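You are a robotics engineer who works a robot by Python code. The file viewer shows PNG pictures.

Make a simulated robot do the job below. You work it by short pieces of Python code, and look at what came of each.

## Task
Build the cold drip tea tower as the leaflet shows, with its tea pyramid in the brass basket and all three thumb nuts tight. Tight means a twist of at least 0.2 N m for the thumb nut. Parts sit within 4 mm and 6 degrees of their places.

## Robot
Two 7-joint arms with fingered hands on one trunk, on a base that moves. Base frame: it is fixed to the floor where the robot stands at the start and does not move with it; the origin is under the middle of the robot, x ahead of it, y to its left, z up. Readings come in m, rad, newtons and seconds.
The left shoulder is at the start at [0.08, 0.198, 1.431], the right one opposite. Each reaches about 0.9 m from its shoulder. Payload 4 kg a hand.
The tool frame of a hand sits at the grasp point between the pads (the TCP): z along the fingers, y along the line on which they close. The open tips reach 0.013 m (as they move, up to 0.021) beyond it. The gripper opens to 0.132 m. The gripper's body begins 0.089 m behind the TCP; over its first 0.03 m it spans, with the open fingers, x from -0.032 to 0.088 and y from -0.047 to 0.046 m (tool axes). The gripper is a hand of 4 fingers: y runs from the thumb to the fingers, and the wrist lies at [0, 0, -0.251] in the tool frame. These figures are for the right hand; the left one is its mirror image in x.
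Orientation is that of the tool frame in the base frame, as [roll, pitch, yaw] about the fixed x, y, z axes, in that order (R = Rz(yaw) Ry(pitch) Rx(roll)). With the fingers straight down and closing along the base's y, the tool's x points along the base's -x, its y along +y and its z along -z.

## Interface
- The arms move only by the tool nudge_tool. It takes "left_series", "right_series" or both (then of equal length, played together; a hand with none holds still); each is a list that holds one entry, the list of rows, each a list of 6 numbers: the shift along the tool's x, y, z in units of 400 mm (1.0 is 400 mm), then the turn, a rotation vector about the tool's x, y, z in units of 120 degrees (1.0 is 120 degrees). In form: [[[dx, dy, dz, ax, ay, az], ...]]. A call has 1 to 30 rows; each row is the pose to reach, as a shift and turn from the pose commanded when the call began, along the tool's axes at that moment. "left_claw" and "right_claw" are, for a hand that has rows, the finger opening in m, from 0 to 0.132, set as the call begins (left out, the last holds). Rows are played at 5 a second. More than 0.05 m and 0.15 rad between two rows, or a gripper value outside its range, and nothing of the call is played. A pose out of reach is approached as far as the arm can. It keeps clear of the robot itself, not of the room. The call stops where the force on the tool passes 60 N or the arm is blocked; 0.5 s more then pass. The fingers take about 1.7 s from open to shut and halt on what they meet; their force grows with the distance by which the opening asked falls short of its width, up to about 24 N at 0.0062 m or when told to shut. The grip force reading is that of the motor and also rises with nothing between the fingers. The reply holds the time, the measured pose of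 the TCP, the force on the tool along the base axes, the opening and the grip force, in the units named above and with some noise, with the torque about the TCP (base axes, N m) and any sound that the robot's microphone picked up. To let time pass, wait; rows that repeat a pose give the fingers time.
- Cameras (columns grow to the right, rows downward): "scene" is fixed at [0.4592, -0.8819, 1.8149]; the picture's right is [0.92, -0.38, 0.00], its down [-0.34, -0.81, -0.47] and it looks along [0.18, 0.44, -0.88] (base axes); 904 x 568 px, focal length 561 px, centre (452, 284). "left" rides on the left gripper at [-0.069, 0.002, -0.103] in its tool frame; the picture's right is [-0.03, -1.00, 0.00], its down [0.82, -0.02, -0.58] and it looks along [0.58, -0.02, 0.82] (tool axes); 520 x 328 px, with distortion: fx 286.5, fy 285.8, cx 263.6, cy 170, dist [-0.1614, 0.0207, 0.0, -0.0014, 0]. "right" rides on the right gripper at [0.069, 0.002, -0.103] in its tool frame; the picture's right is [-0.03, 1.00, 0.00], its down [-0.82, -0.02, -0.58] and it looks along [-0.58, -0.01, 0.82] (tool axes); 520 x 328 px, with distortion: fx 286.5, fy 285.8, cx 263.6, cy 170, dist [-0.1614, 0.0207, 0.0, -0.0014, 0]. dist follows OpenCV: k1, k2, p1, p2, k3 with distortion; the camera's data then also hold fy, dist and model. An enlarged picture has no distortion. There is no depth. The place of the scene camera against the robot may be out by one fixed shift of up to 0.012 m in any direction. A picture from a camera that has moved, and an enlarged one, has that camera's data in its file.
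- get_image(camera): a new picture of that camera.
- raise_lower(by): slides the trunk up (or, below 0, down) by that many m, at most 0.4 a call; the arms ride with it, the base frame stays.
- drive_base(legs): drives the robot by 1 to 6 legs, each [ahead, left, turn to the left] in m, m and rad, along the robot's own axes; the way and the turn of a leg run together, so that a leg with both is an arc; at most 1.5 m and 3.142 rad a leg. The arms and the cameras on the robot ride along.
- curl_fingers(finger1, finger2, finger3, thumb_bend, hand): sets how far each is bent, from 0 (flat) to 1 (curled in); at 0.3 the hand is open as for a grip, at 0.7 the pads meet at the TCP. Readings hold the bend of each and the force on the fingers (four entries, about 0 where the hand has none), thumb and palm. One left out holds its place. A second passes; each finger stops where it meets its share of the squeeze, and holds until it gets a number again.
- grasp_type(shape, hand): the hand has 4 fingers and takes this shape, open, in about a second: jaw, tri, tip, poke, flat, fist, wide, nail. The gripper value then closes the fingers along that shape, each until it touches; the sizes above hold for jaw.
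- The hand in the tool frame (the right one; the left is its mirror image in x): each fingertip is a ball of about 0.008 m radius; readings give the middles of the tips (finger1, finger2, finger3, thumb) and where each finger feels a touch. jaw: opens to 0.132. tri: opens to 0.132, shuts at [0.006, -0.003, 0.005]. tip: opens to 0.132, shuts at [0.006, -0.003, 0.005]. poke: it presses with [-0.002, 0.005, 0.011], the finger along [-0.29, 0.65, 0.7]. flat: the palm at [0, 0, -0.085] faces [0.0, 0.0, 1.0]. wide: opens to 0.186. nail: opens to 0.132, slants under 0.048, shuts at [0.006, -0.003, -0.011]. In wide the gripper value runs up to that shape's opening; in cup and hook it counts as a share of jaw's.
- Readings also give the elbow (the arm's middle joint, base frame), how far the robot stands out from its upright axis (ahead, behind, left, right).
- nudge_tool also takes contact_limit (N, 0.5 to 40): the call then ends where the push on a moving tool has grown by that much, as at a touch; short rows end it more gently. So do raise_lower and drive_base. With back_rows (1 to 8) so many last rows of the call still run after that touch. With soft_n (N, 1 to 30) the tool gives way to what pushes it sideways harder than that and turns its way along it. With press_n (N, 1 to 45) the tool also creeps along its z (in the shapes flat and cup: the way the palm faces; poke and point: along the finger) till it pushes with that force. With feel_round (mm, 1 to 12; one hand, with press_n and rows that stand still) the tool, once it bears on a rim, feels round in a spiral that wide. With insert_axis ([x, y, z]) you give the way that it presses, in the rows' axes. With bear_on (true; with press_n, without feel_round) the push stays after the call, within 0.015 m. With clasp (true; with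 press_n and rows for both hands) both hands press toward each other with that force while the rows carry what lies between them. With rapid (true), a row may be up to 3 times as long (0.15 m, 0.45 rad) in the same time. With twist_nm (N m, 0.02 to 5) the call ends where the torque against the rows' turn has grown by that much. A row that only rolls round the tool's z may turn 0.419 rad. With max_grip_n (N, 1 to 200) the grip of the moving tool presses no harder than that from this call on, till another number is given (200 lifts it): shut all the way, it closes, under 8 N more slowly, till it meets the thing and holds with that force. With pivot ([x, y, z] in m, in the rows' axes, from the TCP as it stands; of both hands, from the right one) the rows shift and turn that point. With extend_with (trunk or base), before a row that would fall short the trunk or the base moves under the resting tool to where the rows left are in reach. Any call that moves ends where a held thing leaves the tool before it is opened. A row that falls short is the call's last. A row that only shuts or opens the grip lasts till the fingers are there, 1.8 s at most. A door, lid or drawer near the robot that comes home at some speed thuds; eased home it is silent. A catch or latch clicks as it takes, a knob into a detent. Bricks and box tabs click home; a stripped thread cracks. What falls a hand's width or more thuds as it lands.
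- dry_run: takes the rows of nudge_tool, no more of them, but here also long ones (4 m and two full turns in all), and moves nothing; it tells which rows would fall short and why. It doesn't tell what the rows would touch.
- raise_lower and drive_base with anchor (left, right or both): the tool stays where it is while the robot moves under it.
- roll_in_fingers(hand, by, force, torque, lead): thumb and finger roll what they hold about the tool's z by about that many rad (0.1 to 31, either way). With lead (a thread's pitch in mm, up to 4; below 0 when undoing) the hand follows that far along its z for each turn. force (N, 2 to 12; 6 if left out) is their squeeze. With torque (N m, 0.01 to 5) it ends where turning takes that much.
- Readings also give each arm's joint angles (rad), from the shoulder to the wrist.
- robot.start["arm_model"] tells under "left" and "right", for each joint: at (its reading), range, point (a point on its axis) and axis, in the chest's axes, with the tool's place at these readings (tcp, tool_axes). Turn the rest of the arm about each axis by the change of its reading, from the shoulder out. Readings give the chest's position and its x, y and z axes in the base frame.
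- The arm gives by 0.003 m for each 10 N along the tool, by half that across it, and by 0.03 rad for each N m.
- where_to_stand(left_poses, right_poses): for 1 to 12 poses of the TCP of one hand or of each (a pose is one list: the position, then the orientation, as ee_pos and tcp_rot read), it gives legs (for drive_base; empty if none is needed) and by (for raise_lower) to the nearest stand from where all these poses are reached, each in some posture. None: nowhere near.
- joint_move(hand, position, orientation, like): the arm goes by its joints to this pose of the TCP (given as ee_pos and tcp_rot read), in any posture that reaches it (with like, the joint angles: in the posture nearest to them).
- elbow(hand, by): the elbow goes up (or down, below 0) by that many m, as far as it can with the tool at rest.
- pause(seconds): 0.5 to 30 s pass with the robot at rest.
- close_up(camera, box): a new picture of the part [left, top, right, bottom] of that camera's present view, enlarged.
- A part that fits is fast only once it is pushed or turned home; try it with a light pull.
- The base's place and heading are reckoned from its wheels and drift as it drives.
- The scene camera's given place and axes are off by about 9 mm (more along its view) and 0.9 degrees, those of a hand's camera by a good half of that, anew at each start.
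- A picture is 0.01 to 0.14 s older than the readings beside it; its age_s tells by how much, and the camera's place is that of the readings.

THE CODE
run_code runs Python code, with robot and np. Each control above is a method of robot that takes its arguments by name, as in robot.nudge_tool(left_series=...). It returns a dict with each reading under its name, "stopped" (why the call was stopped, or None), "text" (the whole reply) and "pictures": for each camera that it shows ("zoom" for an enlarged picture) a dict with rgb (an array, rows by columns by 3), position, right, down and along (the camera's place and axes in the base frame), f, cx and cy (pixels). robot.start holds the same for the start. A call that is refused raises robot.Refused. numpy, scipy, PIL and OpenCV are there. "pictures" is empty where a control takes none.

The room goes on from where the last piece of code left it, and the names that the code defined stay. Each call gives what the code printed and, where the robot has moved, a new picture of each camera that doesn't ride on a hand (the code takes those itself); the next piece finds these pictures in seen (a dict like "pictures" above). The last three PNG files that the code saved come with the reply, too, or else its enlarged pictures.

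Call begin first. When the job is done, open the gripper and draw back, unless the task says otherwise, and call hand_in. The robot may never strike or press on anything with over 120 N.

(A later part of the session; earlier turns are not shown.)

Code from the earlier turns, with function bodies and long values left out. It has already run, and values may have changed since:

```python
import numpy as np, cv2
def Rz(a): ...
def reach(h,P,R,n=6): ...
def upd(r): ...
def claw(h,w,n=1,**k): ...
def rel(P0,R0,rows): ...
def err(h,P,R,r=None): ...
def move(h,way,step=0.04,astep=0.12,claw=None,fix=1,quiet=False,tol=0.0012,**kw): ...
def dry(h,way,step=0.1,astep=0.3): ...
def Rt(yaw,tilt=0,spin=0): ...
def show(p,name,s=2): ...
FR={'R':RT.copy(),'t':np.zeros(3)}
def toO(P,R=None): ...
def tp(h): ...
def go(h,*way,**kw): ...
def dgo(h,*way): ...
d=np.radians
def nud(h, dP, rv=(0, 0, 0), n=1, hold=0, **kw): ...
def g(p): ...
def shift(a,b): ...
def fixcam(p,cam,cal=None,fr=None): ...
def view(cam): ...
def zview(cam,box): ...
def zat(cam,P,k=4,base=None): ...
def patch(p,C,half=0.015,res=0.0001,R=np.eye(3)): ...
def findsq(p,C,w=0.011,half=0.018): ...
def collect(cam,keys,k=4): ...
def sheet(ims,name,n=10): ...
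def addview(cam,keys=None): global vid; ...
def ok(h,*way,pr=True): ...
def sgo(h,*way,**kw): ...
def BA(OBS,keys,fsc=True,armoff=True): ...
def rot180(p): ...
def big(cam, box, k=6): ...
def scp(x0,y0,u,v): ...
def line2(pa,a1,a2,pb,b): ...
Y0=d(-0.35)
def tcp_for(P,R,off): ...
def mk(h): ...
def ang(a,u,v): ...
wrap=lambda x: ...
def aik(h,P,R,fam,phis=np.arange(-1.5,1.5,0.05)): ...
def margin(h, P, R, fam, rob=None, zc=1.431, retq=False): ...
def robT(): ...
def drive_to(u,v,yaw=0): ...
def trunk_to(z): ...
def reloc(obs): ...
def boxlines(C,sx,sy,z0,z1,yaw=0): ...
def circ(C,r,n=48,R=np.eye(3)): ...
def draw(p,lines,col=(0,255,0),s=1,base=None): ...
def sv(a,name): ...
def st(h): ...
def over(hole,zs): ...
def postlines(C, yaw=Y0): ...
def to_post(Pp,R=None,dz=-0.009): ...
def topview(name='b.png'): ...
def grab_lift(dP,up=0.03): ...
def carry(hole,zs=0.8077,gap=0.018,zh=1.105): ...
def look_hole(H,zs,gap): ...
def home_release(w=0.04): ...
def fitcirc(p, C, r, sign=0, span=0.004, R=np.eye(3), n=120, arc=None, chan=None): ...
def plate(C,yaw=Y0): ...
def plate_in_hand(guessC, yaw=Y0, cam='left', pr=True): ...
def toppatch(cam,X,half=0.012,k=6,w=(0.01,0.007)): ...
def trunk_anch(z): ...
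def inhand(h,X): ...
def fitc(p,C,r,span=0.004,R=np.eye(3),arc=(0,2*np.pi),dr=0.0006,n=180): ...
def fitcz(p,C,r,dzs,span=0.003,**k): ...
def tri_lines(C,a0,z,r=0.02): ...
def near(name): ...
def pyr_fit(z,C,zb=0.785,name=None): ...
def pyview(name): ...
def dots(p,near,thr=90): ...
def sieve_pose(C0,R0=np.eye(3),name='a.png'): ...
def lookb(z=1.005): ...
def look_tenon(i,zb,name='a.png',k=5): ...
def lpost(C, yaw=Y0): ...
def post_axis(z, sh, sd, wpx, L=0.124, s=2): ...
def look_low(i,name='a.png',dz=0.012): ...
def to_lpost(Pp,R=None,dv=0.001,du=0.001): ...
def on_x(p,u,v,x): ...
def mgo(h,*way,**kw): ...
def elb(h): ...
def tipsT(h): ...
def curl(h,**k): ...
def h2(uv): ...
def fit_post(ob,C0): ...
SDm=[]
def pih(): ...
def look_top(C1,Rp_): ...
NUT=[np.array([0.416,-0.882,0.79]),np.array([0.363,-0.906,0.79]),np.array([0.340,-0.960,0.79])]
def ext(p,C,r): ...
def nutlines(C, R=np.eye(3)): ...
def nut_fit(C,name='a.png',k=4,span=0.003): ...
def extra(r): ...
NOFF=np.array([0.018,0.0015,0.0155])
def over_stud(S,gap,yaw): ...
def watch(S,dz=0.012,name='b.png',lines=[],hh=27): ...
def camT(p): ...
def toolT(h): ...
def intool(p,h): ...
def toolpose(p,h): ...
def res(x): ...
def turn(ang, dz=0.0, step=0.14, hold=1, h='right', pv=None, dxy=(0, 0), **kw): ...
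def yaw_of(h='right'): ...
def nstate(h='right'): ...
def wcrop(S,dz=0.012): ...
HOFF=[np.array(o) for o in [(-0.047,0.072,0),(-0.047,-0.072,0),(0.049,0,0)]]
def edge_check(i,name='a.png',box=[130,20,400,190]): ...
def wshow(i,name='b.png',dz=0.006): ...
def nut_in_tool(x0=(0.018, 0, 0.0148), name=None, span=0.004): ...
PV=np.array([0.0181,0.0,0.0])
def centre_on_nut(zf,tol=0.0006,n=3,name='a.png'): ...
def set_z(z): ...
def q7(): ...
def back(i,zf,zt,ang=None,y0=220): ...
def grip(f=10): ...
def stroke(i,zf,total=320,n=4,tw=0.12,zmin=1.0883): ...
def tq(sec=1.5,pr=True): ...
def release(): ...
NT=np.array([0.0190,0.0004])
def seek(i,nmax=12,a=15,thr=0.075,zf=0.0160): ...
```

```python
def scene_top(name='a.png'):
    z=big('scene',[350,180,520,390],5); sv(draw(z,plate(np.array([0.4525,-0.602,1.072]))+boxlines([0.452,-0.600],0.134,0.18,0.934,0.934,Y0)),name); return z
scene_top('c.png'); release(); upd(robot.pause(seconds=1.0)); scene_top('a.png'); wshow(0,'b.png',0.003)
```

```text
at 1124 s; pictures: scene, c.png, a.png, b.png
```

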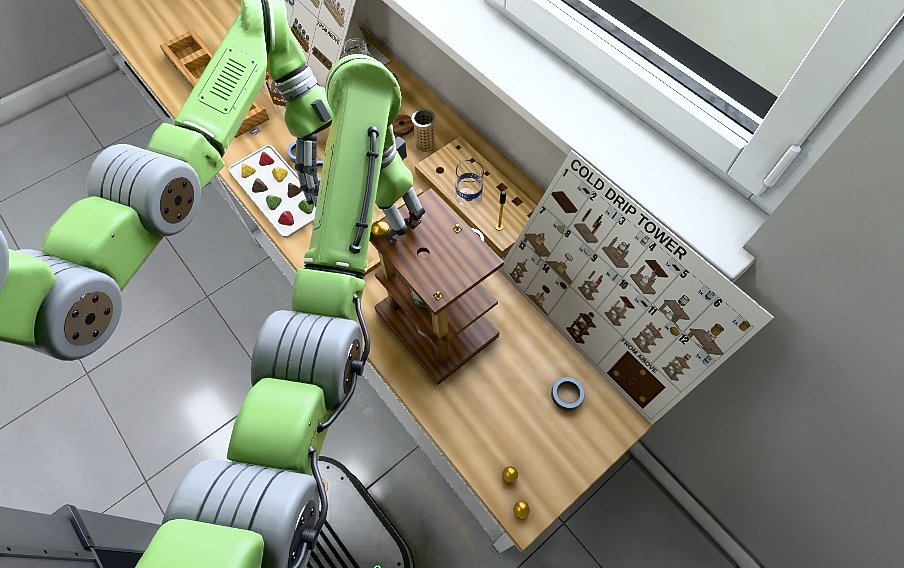

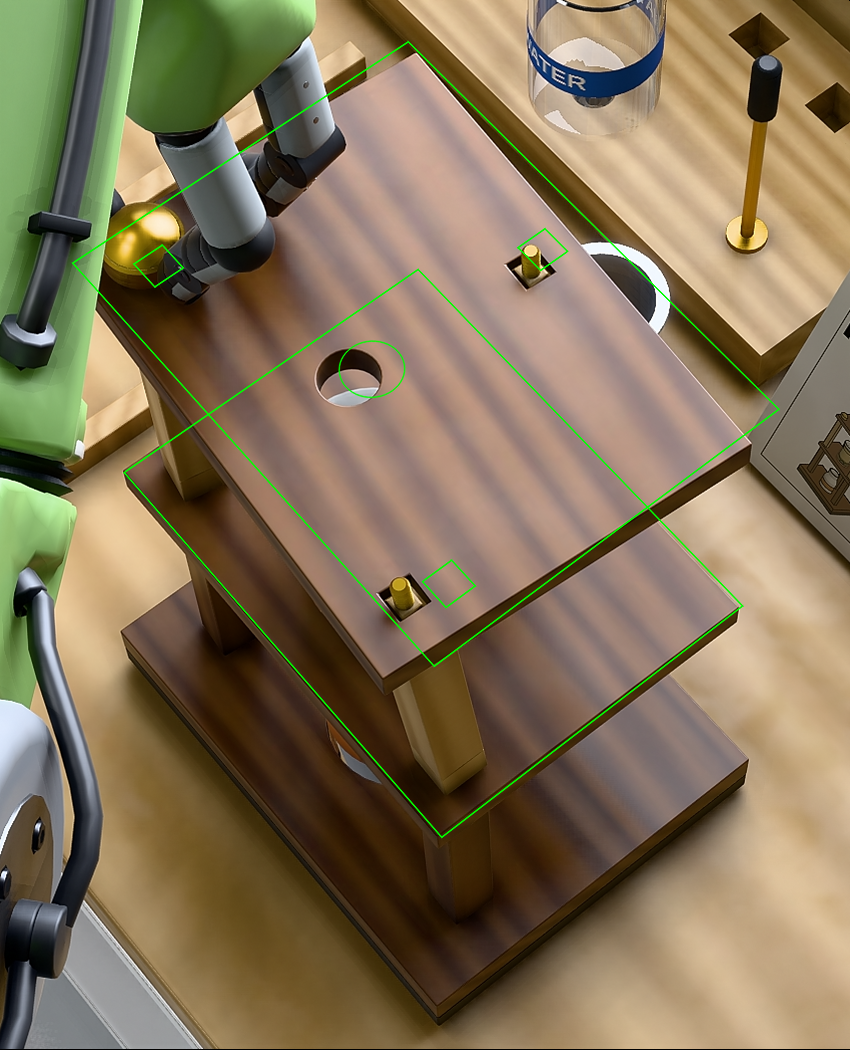

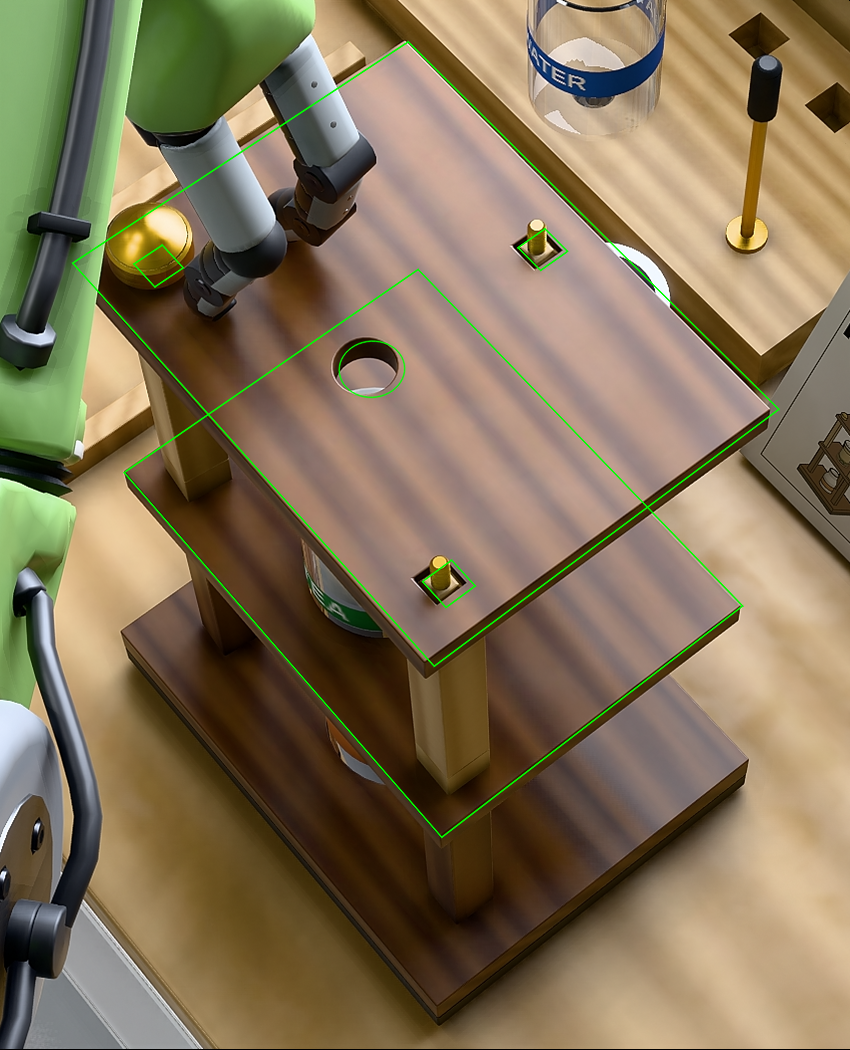

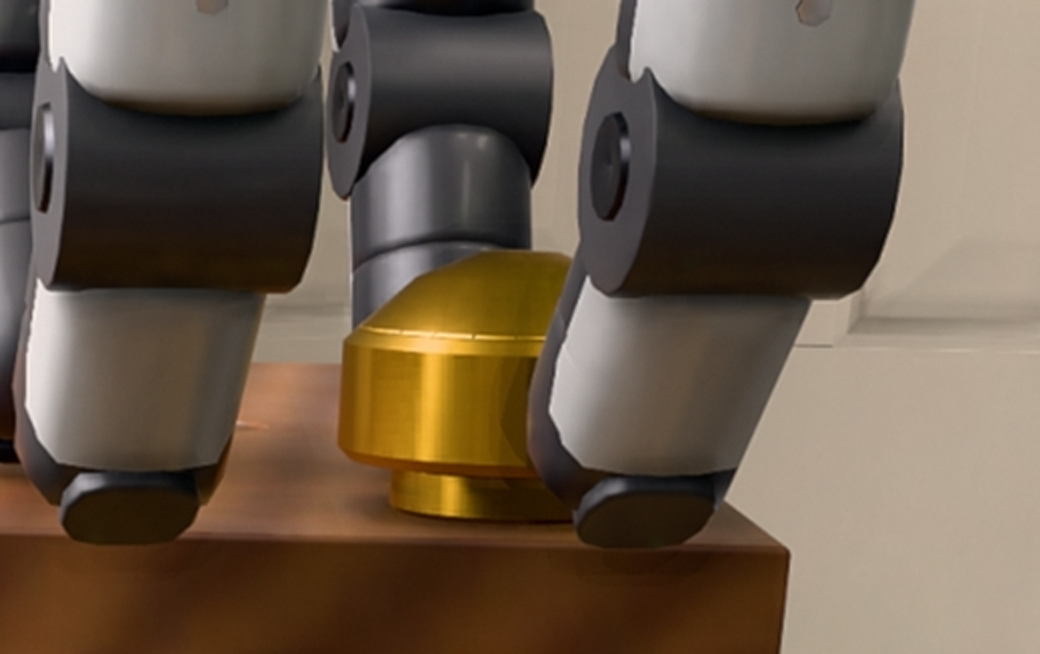

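```python
def to_nut(N,yaw):
    R=Rt(d(yaw),0); P=tp('right')[0]
    nud('right',[0,0,0.04],n=4,contact_limit=5)
    y=yaw_of(); 
    mgo('right',np.array([0.43,-0.70,1.135]),(np.array([0.45,-0.81,1.12]),Rt(d((y+yaw)/2 if -100<y<180 else 140),0)),(np.array([0.43,-0.87,1.0]),R),np.array([N[0],N[1],0.86])-R@PV,np.array([N[0],N[1],0.815])-R@PV,step=0.03,claw=0.040)
    X,z=nut_in_tool((0.0188,0,tp('right')[0][2]-0.780),'c.png',span=0.006); e=X[:2]-NT
    nud('right',R@[e[0],e[1],0]+[0,0,0.800-tp('right')[0][2]],n=5,hold=2,contact_limit=3)
    centre_on_nut(0.780,name='c.png')
    r=nud('right',[0,0,-0.008],n=10,hold=1,contact_limit=3); nud('right',[0,0,0.0005],hold=1); st('right')
    centre_on_nut(0.780,name='a.png')
to_nut(NUT[1]+[0.002,0,0],67); show(view('right'),'r.png')
```

```text
right at [ 0.3724 -0.8899  0.8157] err mm [-0.3  0.6 -0.7] deg [ 0.2  0.1 -0.1] F [ 0.2 -0.1 -0.6] w 0.0377
nut in tool [18.9  0.9 35.7] r 12.33 by size [18.7  0.9 36.2] score 0.86
nut in tool [17.7  0.6 19.7] r 12.33 by size [17.5  0.6 20.1] score 0.82
nut in tool [19.7  0.4 19. ] r 12.33 by size [19.5  0.4 19.4] score 0.81
nut in tool [18.2  0.7 19.7] r 12.33 by size [18.   0.7 20.1] score 0.78
  ! stopped in row 8 (right hand): the force on the tool changed by as much as was asked; the commanded pose now lies on the row's line, as far along as the tool got stopped in row 8 (right hand): the force on the tool changed by as much as was asked; the commanded pose now lies on the row's line, as far along as the tool got
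right P [ 0.3716 -0.8879  0.7967] F [-0.4  0.3 -0.2] T [-0.02 -0.    0.04] w 0.0385 gf 0.2 ff [0.1, 0.0, 0.0, 0.0, 0.0, 0.0] bend [0.58, 0.58, 0.58, 0.59] tips [[0.0182, 0.0277, 0.0053], [-0.0183, 0.0276, 0.0053], [-0.0182, -0.0277, 0.0044], [0.0177, -0.0274, 0.0064]]  []
nut in tool [19.  -0.2 16.7] r 12.5 by size [19.5 -0.2 15.7] score 0.83
at 1139 s; pictures: scene, c.png, a.png, r.png
```

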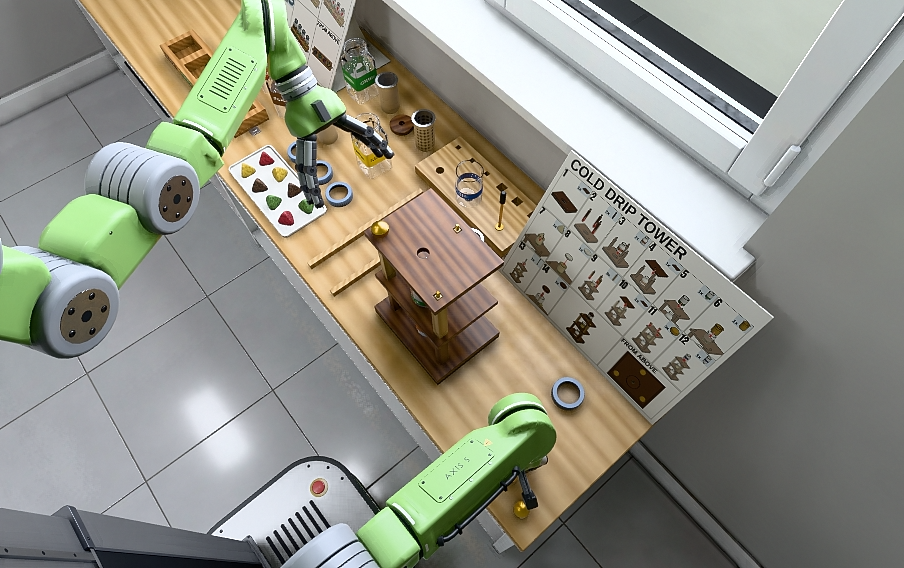

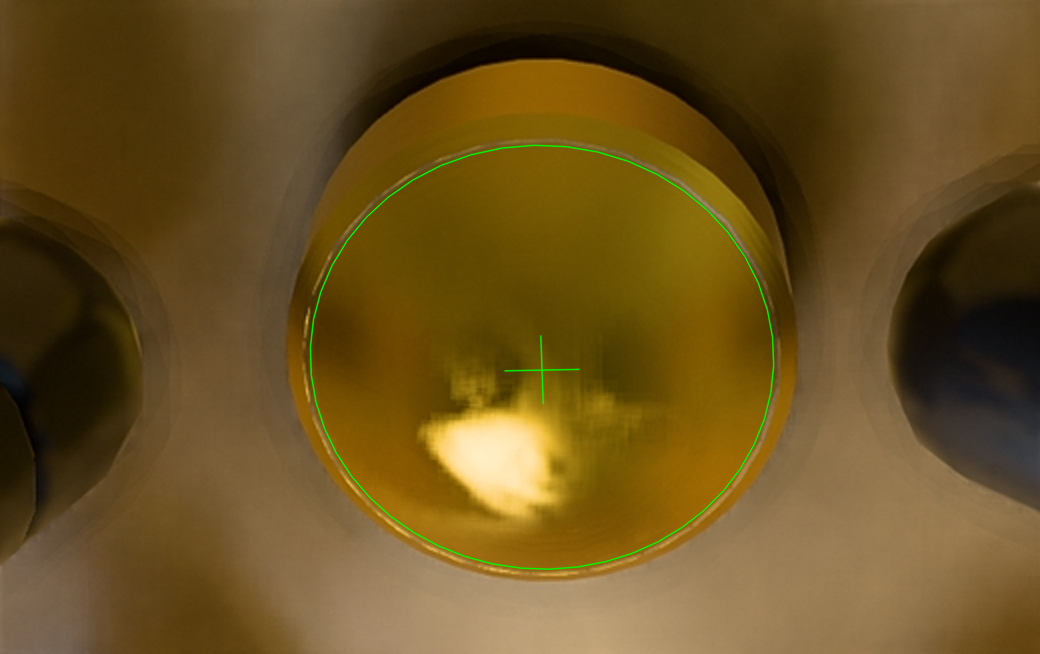

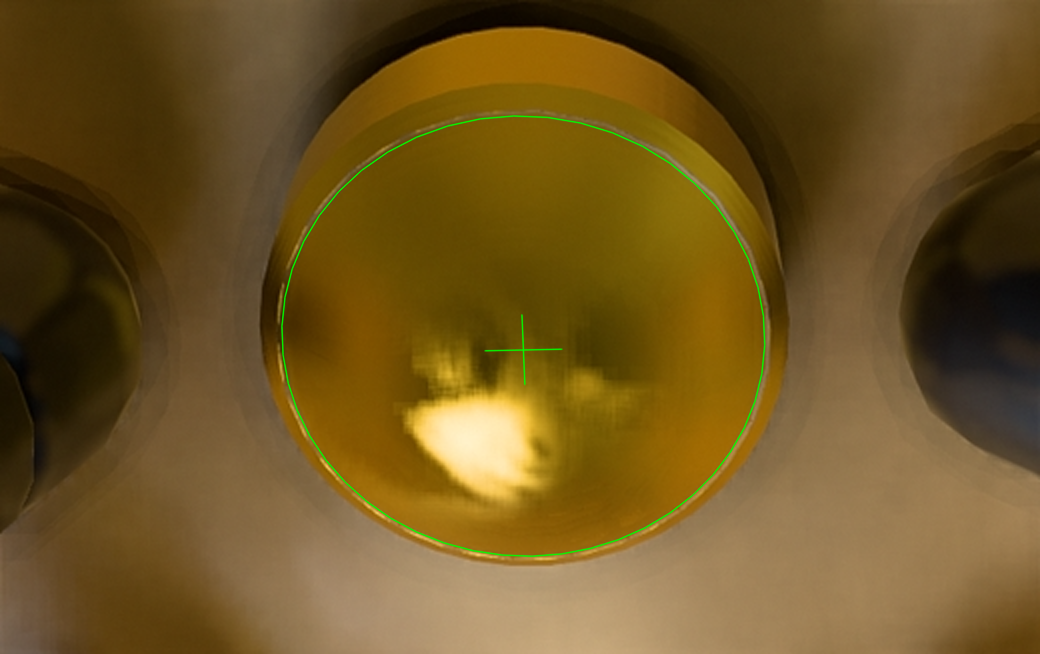

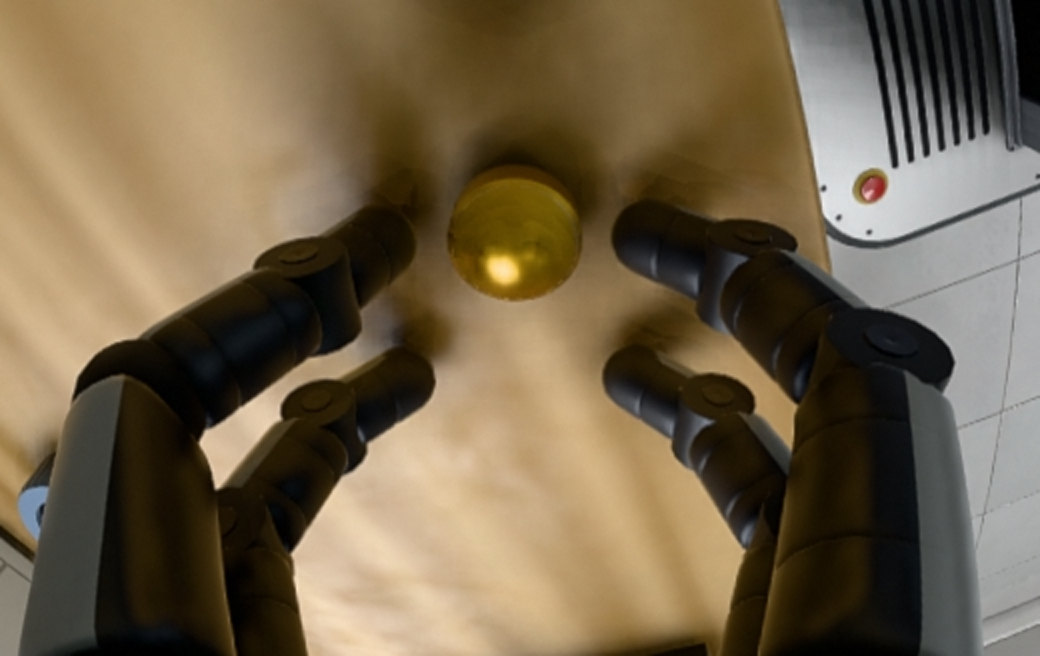

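```python
import inspect
print(tp('right'))
```

```text
(array([ 0.3716, -0.8879,  0.7967]), array([[-0.3888, -0.9213,  0.0016],
       [-0.9213,  0.3888, -0.0029],
       [ 0.002 , -0.0026, -1.    ]]))
at 1139 s; pictures: none, as the robot has not moved
```

```python
grip(10); st('right')
X,z=nut_in_tool((0.0188,0,0.0165),'a.png')
nud('right',[0,0,0.012],n=3,hold=1); st('right')
X,z=nut_in_tool((0.0188,0,0.0165),'b.png')
print(HOFF,NOFF,SDm)
```

```text
axis [ 0.3645 -0.9047  0.7964] yaw 67.1 q7 -0.037 F [0.5 0.2 0.5] Tz nut -0.027 T [ 0.03 -0.02 -0.02] ff 4.2 4.2 
right P [ 0.3715 -0.888   0.7964] F [0.5 0.2 0.5] T [ 0.03 -0.02 -0.02] w 0.0129 gf 4.8 ff [4.2, 0.0, 0.1, 0.0, 4.2, 0.1] bend [0.62, 0.71, 0.71, 0.64] tips [[0.0182, 0.0214, 0.0054], [-0.0183, 0.0066, 0.0052], [-0.018, -0.0056, 0.0049], [0.0184, -0.0162, 0.0051]]  [('right_touch', [[0.0169, 0.0152, 0.0051], None, None, [0.0195, -0.0107, 0.0048]])]
nut in tool [18.8  0.6 16.5] r 12.5 by size [19.3  0.6 15.5] score 0.76
right P [ 0.372  -0.8885  0.8084] F [ 0.1 -0.  -0.4] T [ 0.02  0.   -0.01] w 0.0129 gf 4.6 ff [4.7, 0.1, 0.0, 0.0, 4.7, 0.1] bend [0.63, 0.71, 0.71, 0.64] tips [[0.0176, 0.0204, 0.0049], [-0.0183, 0.0066, 0.0052], [-0.018, -0.0056, 0.0049], [0.0184, -0.0162, 0.0051]]  [('right_touch', [[0.0172, 0.0152, 0.0051], None, None, [0.0188, -0.0119, 0.0049]])]
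nut in tool [18.9  0.5 16.5] r 12.5 by size [19.4  0.5 15.5] score 0.75
[array([-0.047,  0.072,  0.   ]), array([-0.047, -0.072,  0.   ]), array([0.049, 0.   , 0.   ])] [0.018  0.0015 0.0155] [array([ 0.4063, -0.5298,  1.084 ]), array([ 0.4053, -0.6745,  1.0841]), array([ 0.5019, -0.6018,  1.0844])]
at 1143 s; pictures: scene, a.png, b.png
```

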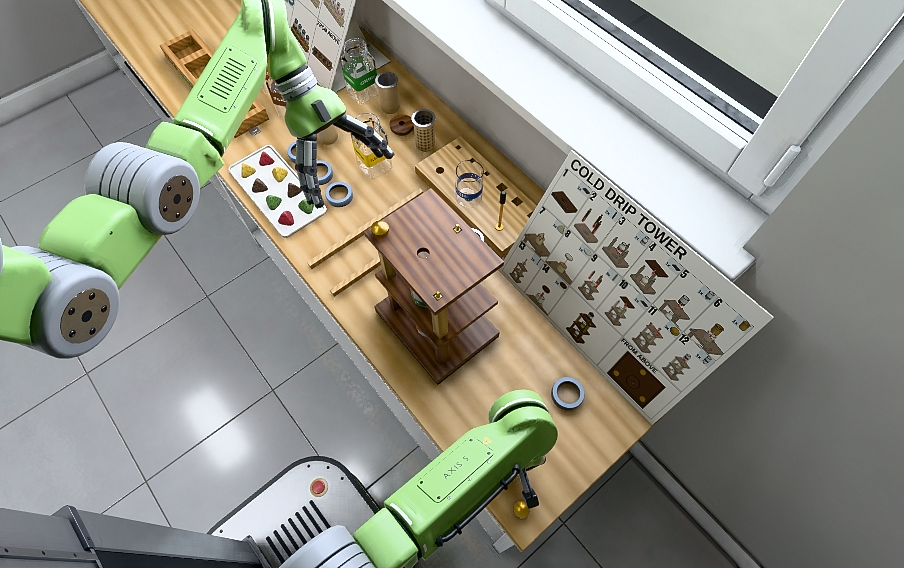

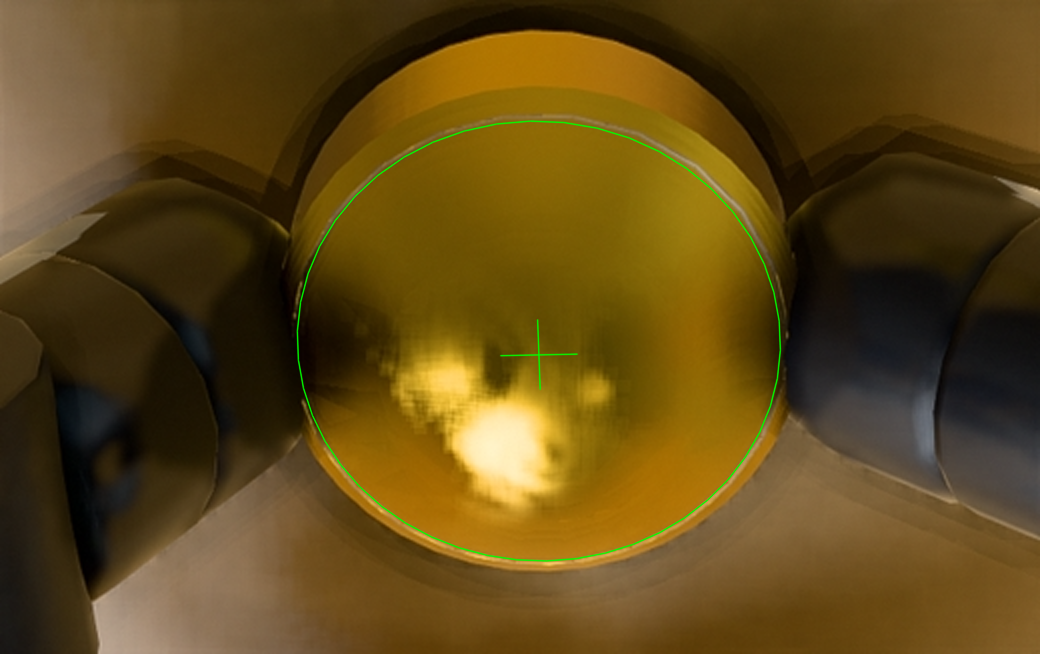

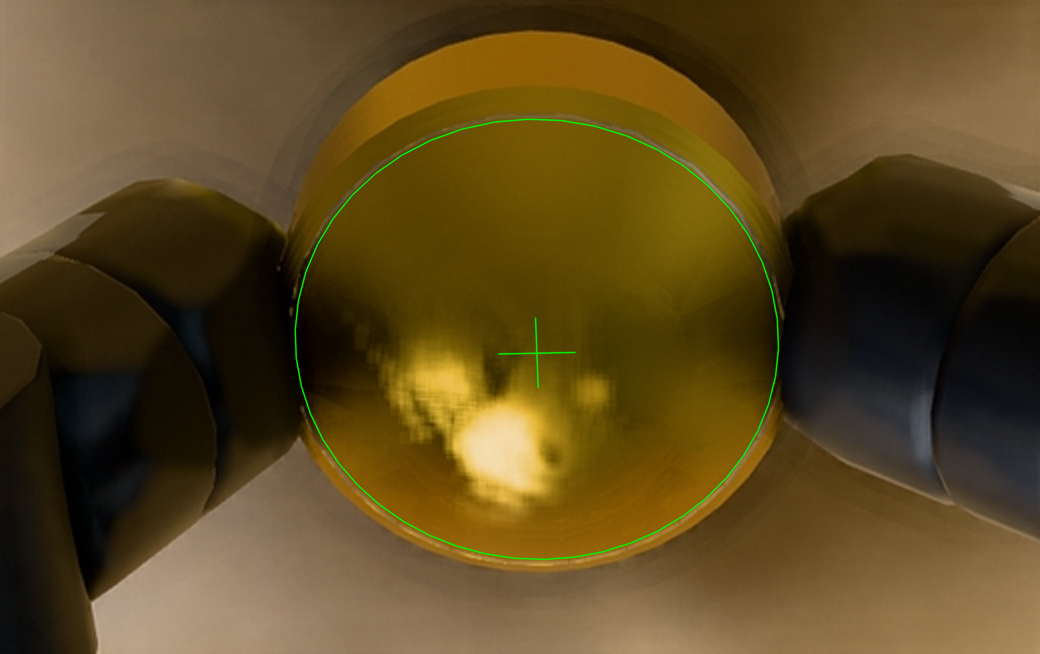

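```python
R67=tp('right')[1]
mgo('right',np.array([0.385,-0.885,0.85]),np.array([0.44,-0.876,0.88]),(np.array([0.45,-0.86,1.02]),Rt(d(90),0)),(np.array([0.46,-0.80,1.135]),Rt(d(150),0)),(np.array([0.47,-0.70,1.14]),Rt(d(180),0)),step=0.03)
P,R=over_stud(SDm[2],0.012,d(200))
print(P)
mgo('right',(P+[0,0,0.02],R),step=0.02)
st('right')
X,z=nut_in_tool((0.0188,0,0.0165),'c.png')
p,Cc=edge_check(2); print(Cc)
z=wshow(2,dz=0.016)
```

```text
right at [ 0.4695 -0.7005  1.1386] err mm [0.5 0.5 1.4] deg [0.1 0.2 0.1] F [-0.1  0.3 -1. ] w 0.0124
[ 0.4845 -0.6065  1.1119]
right at [ 0.4853 -0.6081  1.1327] err mm [-0.8  1.6 -0.8] deg [-0.2 -0.1 -0.2] F [ 0.7 -0.  -0.4] w 0.0124
right P [ 0.4853 -0.6081  1.1327] F [ 0.7 -0.  -0.4] T [-0.03  0.02  0.03] w 0.0124 gf 9.6 ff [9.2, 0.1, 0.0, 0.0, 9.2, 0.0] bend [0.63, 0.71, 0.72, 0.64] tips [[0.0181, 0.019, 0.0056], [-0.0183, 0.006, 0.0048], [-0.0182, -0.004, 0.004], [0.0184, -0.0162, 0.0051]]  [('right_touch', [[0.0176, 0.0141, 0.005], None, None, [0.0196, -0.0109, 0.005]])]
nut in tool [19.   0.3 16.5] r 12.5 by size [19.5  0.3 15.5] score 0.81
[ 0.4534 -0.6007  1.072 ]
at 1152 s; pictures: scene, c.png, a.png, b.png
```

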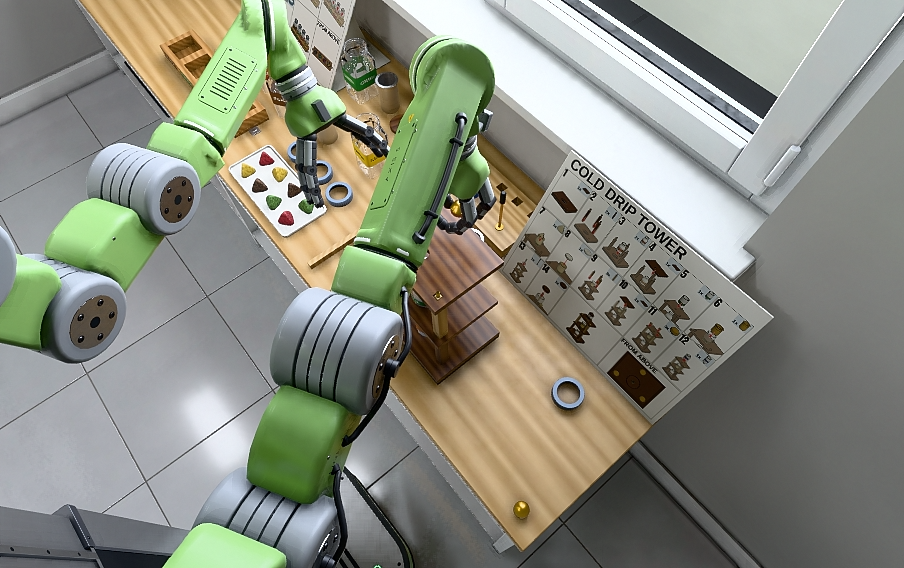

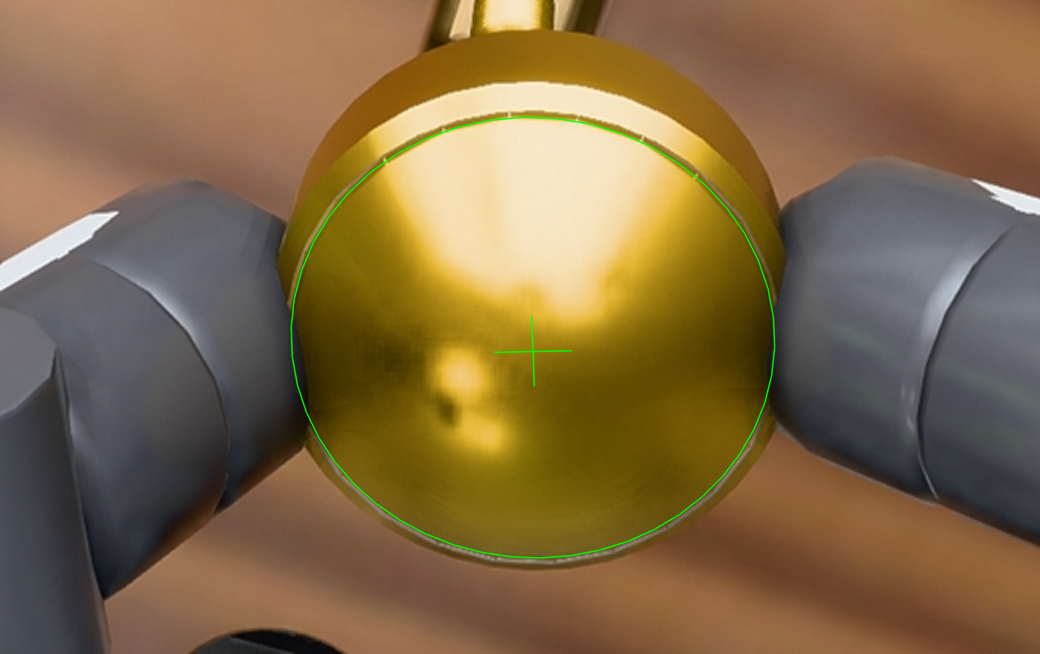

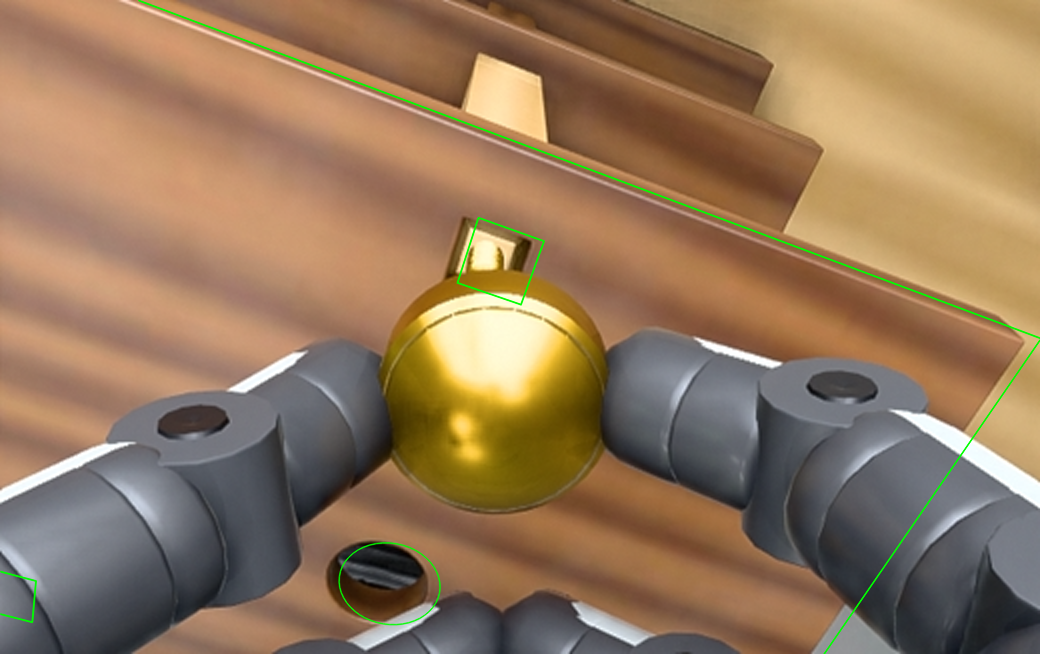

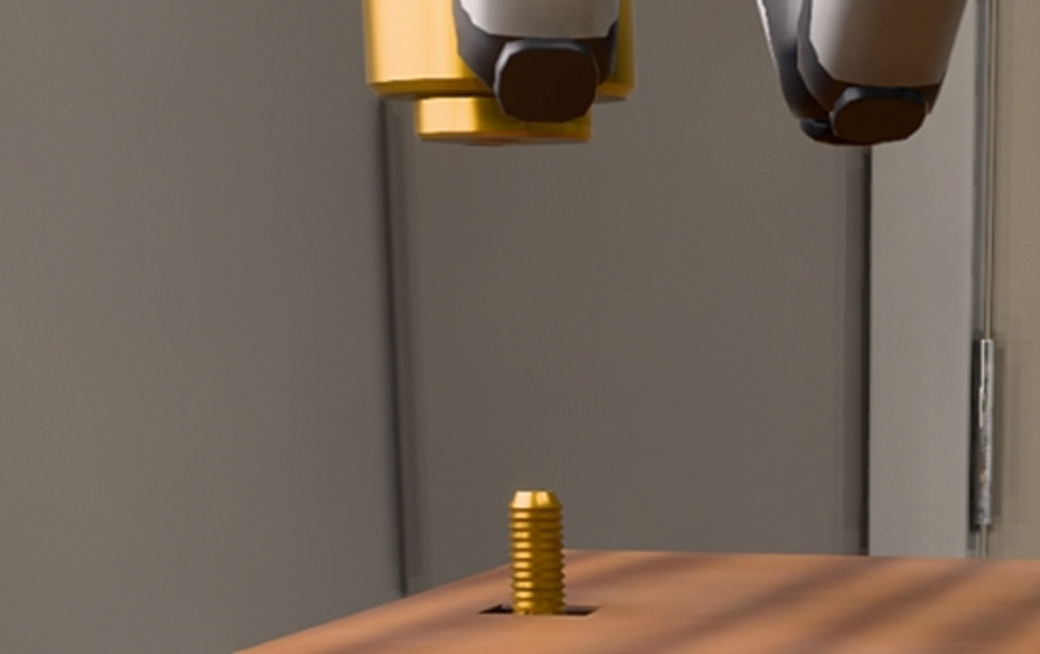

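```python
nud('right',[-0.002,0.0012,-0.028],n=6,hold=2,contact_limit=3); nstate()
p,Cc=edge_check(2); print(Cc)
z=wshow(2,dz=0.006)
```

```text
axis [ 0.5001 -0.6002  1.1032] yaw -159.8 q7 -2.234 F [ 0.  -0.3  0. ] Tz nut -0.025 T [-0.02  0.04 -0.03] ff 9.2 9.2 
[ 0.4525 -0.6005  1.072 ]
at 1154 s; pictures: scene, a.png, b.png
```

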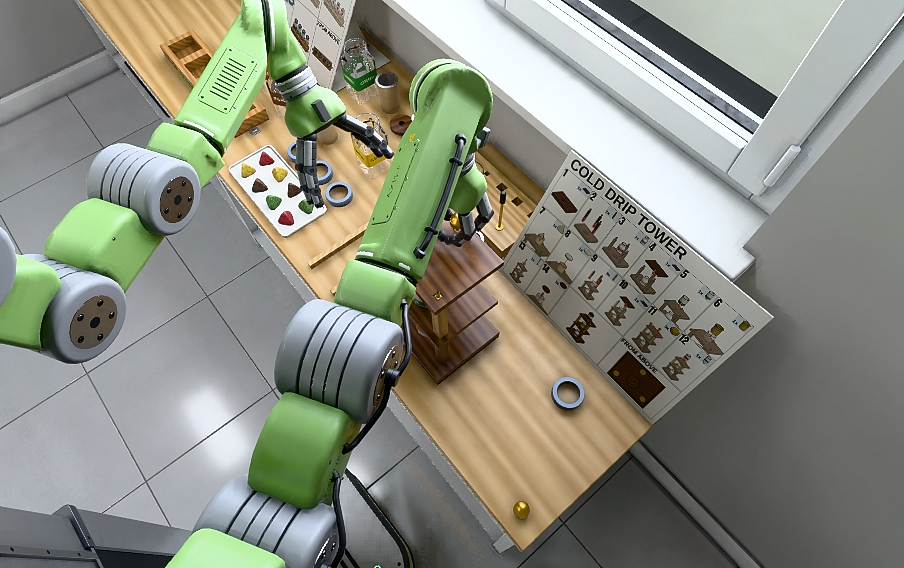

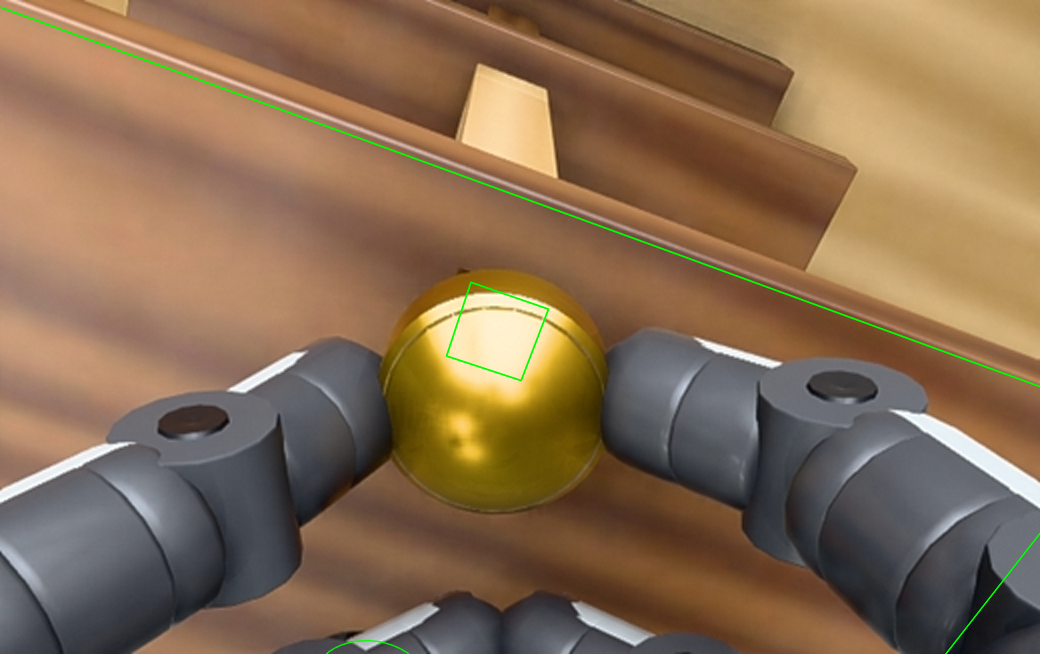

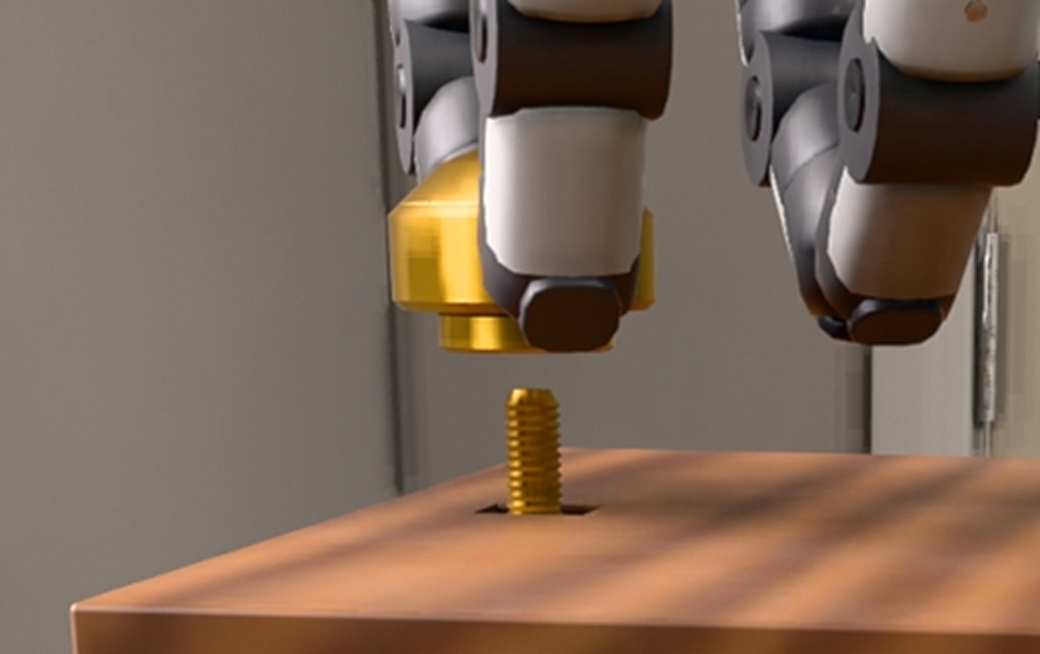

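```python
nud('right',[-0.0002,0.0008,0],hold=1)
r=nud('right',[0,0,-0.014],n=10,hold=1,contact_limit=3); nstate()
X,z=nut_in_tool((0.0188,0,0.0165),'a.png')
z=wshow(2,dz=0.006)
```

```text
axis [ 0.4986 -0.5997  1.0908] yaw -159.7 q7 -2.215 F [0.3 0.5 1.8] Tz nut -0.027 T [ 0.04 -0.02 -0.02] ff 9.6 9.9 
nut in tool [18.5  0.2 16.5] r 12.67 by size [19.7  0.3 14.1] score 0.85
at 1158 s; pictures: scene, a.png, b.png
```

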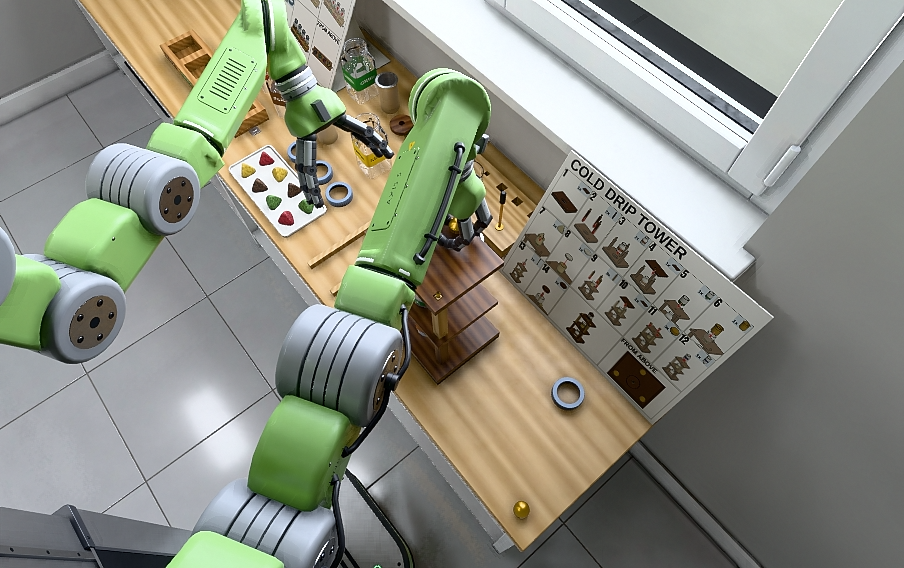

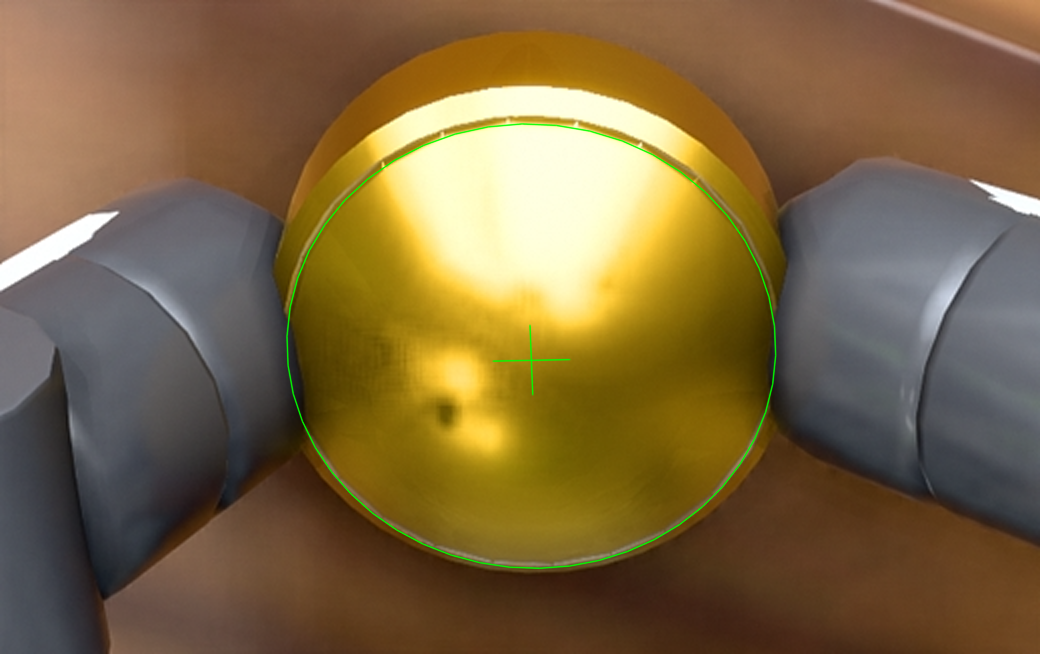

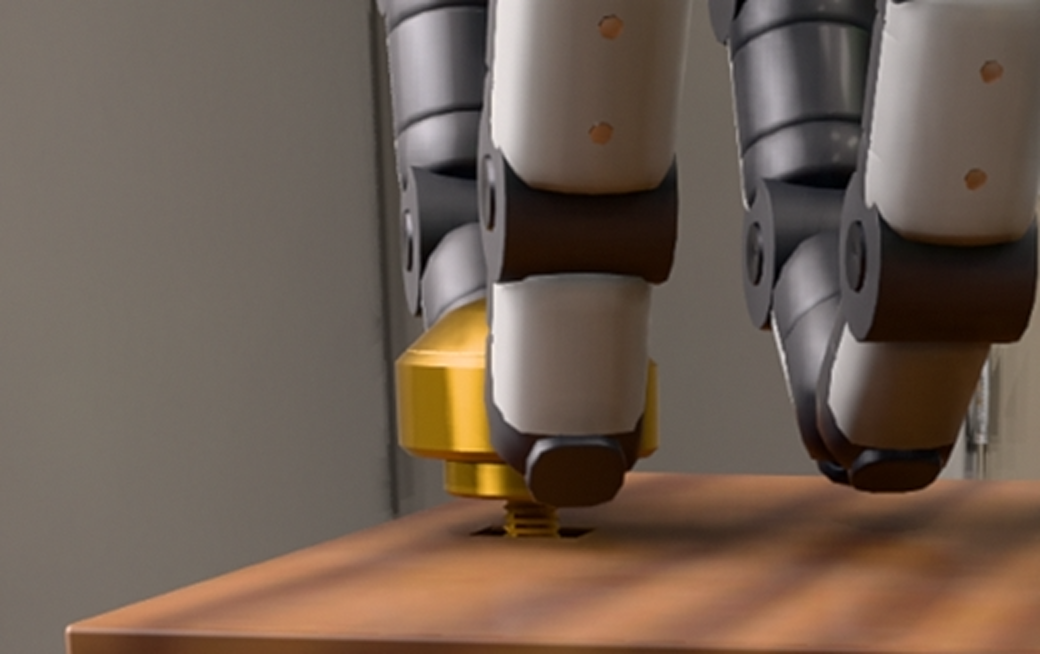

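```python
r=stroke(2,1.0753,total=288,n=4)
```

```text
axis [ 0.5004 -0.5992  1.0898] yaw 128.6 q7 -1.002 F [1.4 0.2 2.5] Tz nut 0.038 T [ 0.01 -0.01  0.06] ff 9.8 10.4 
nut in tool [19.1  0.  15.5] r 12.75 by size [20.6  0.1 12.5] score 0.83
axis [ 0.5012 -0.5996  1.0904] yaw 56.2 q7 0.23 F [0.1 0.5 0.1] Tz nut 0.023 T [-0.01  0.    0.02] ff 9.5 10.2 
nut in tool [19.2  0.  15.5] r 12.5 by size [19.7  0.  14.5] score 0.77
axis [ 0.5018 -0.5993  1.0886] yaw -16.0 q7 1.393 F [ 0.4 -1.4  2.6] Tz nut 0.028 T [-0.    0.09  0.05] ff 9.8 10.4 
nut in tool [19.  -0.2 15.5] r 12.5 by size [19.5 -0.2 14.5] score 0.78
axis [ 0.5011 -0.5995  1.0893] yaw -87.6 q7 2.456 F [-0.8 -0.6  0.7] Tz nut 0.025 T [ 0.01 -0.03  0.04] ff 9.4 9.8 
nut in tool [19.7  0.  15.5] r 12.33 by size [19.5 -0.  15.9] score 0.78
at 1172 s; pictures: scene, b.png
```

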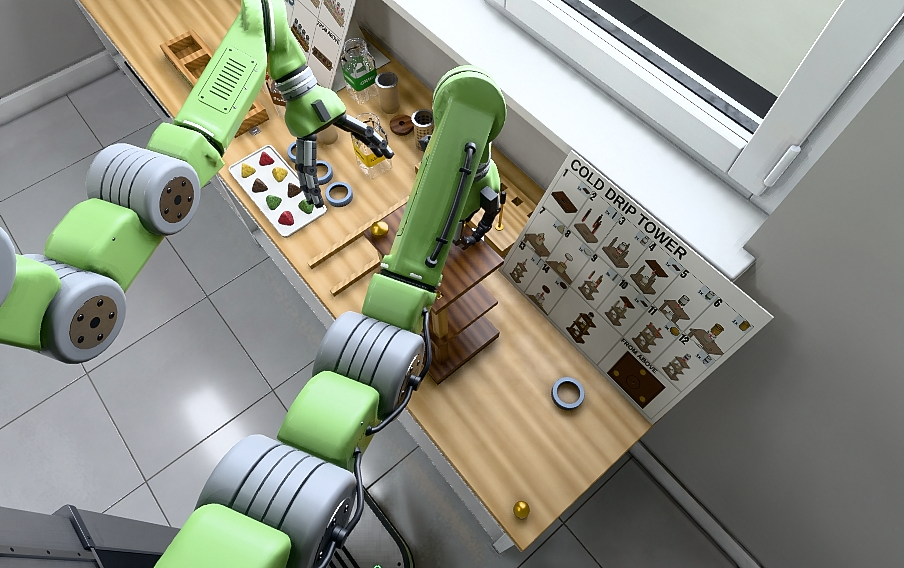

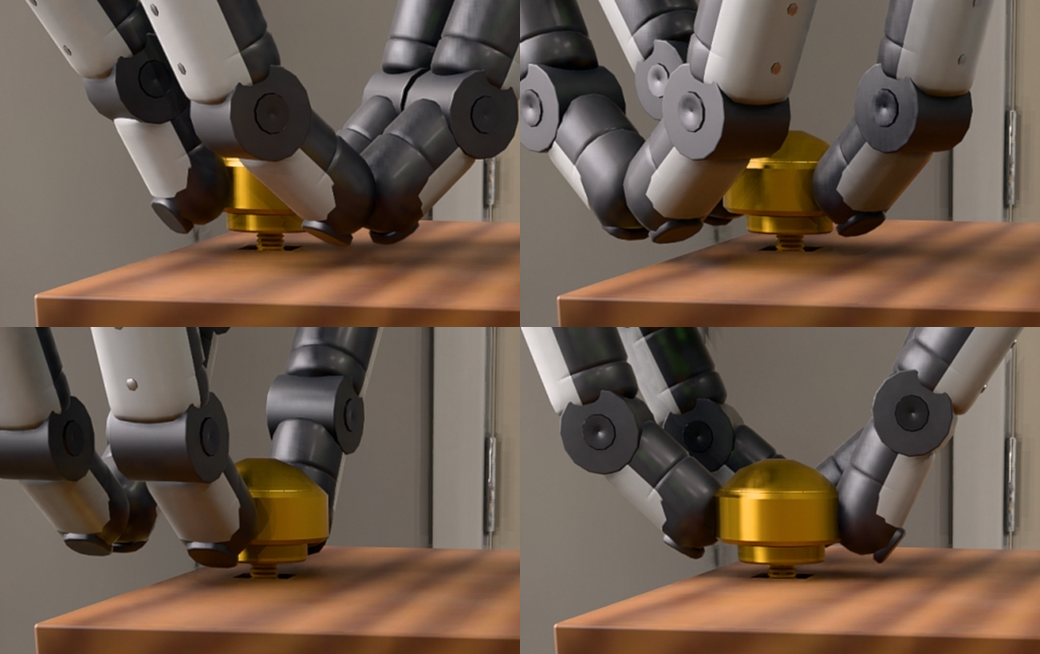

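```python
back(2,1.0746,1.0898,y0=205); grip(10)
r=stroke(2,1.0746,total=304,n=4)
```

```text
nut in tool [20.1 -1.4 14.4] r 12.67 by size [21.2 -1.3 12.1] score 0.92
nut in tool [18.9  0.2 14.8] r 12.67 by size [20.1  0.3 12.5] score 0.93
axis [ 0.5003 -0.5984  1.089 ] yaw -155.3 q7 -2.295 F [-1.  -0.1 -0.5] Tz nut -0.046 T [-0.04  0.01 -0.04] ff 8.4 8.5 
axis [ 0.5006 -0.5978  1.0898] yaw 128.9 q7 -1.019 F [-0.2 -0.4  0. ] Tz nut 0.027 T [0.02 0.03 0.02] ff 8.3 8.2 
nut in tool [18.5  0.6 15.5] r 12.75 by size [20.   0.7 12.5] score 0.85
axis [ 0.5011 -0.599   1.0882] yaw 53.2 q7 0.286 F [ 1.2 -1.  -0.6] Tz nut 0.052 T [ 0.01 -0.06  0.08] ff 8.7 9.7 
nut in tool [18.3  0.  15.5] r 12.5 by size [18.8  0.  14.5] score 0.77
axis [ 0.5001 -0.5973  1.0901] yaw -23.0 q7 1.499 F [-1.4 -0.7  0. ] Tz nut 0.038 T [-0.03 -0.03  0.06] ff 8.4 9.0 
nut in tool [18.4 -0.1 15.5] r 12.5 by size [18.9 -0.1 14.5] score 0.8
axis [ 0.501  -0.5983  1.0897] yaw -98.9 q7 2.63 F [-1.  -0.2  0.3] Tz nut 0.023 T [-0.05  0.04  0.04] ff 8.5 8.6 
nut in tool [18.5  0.  15.5] r 12.33 by size [18.3 -0.  15.9] score 0.74
at 1204 s; pictures: scene, a.png, b.png
```

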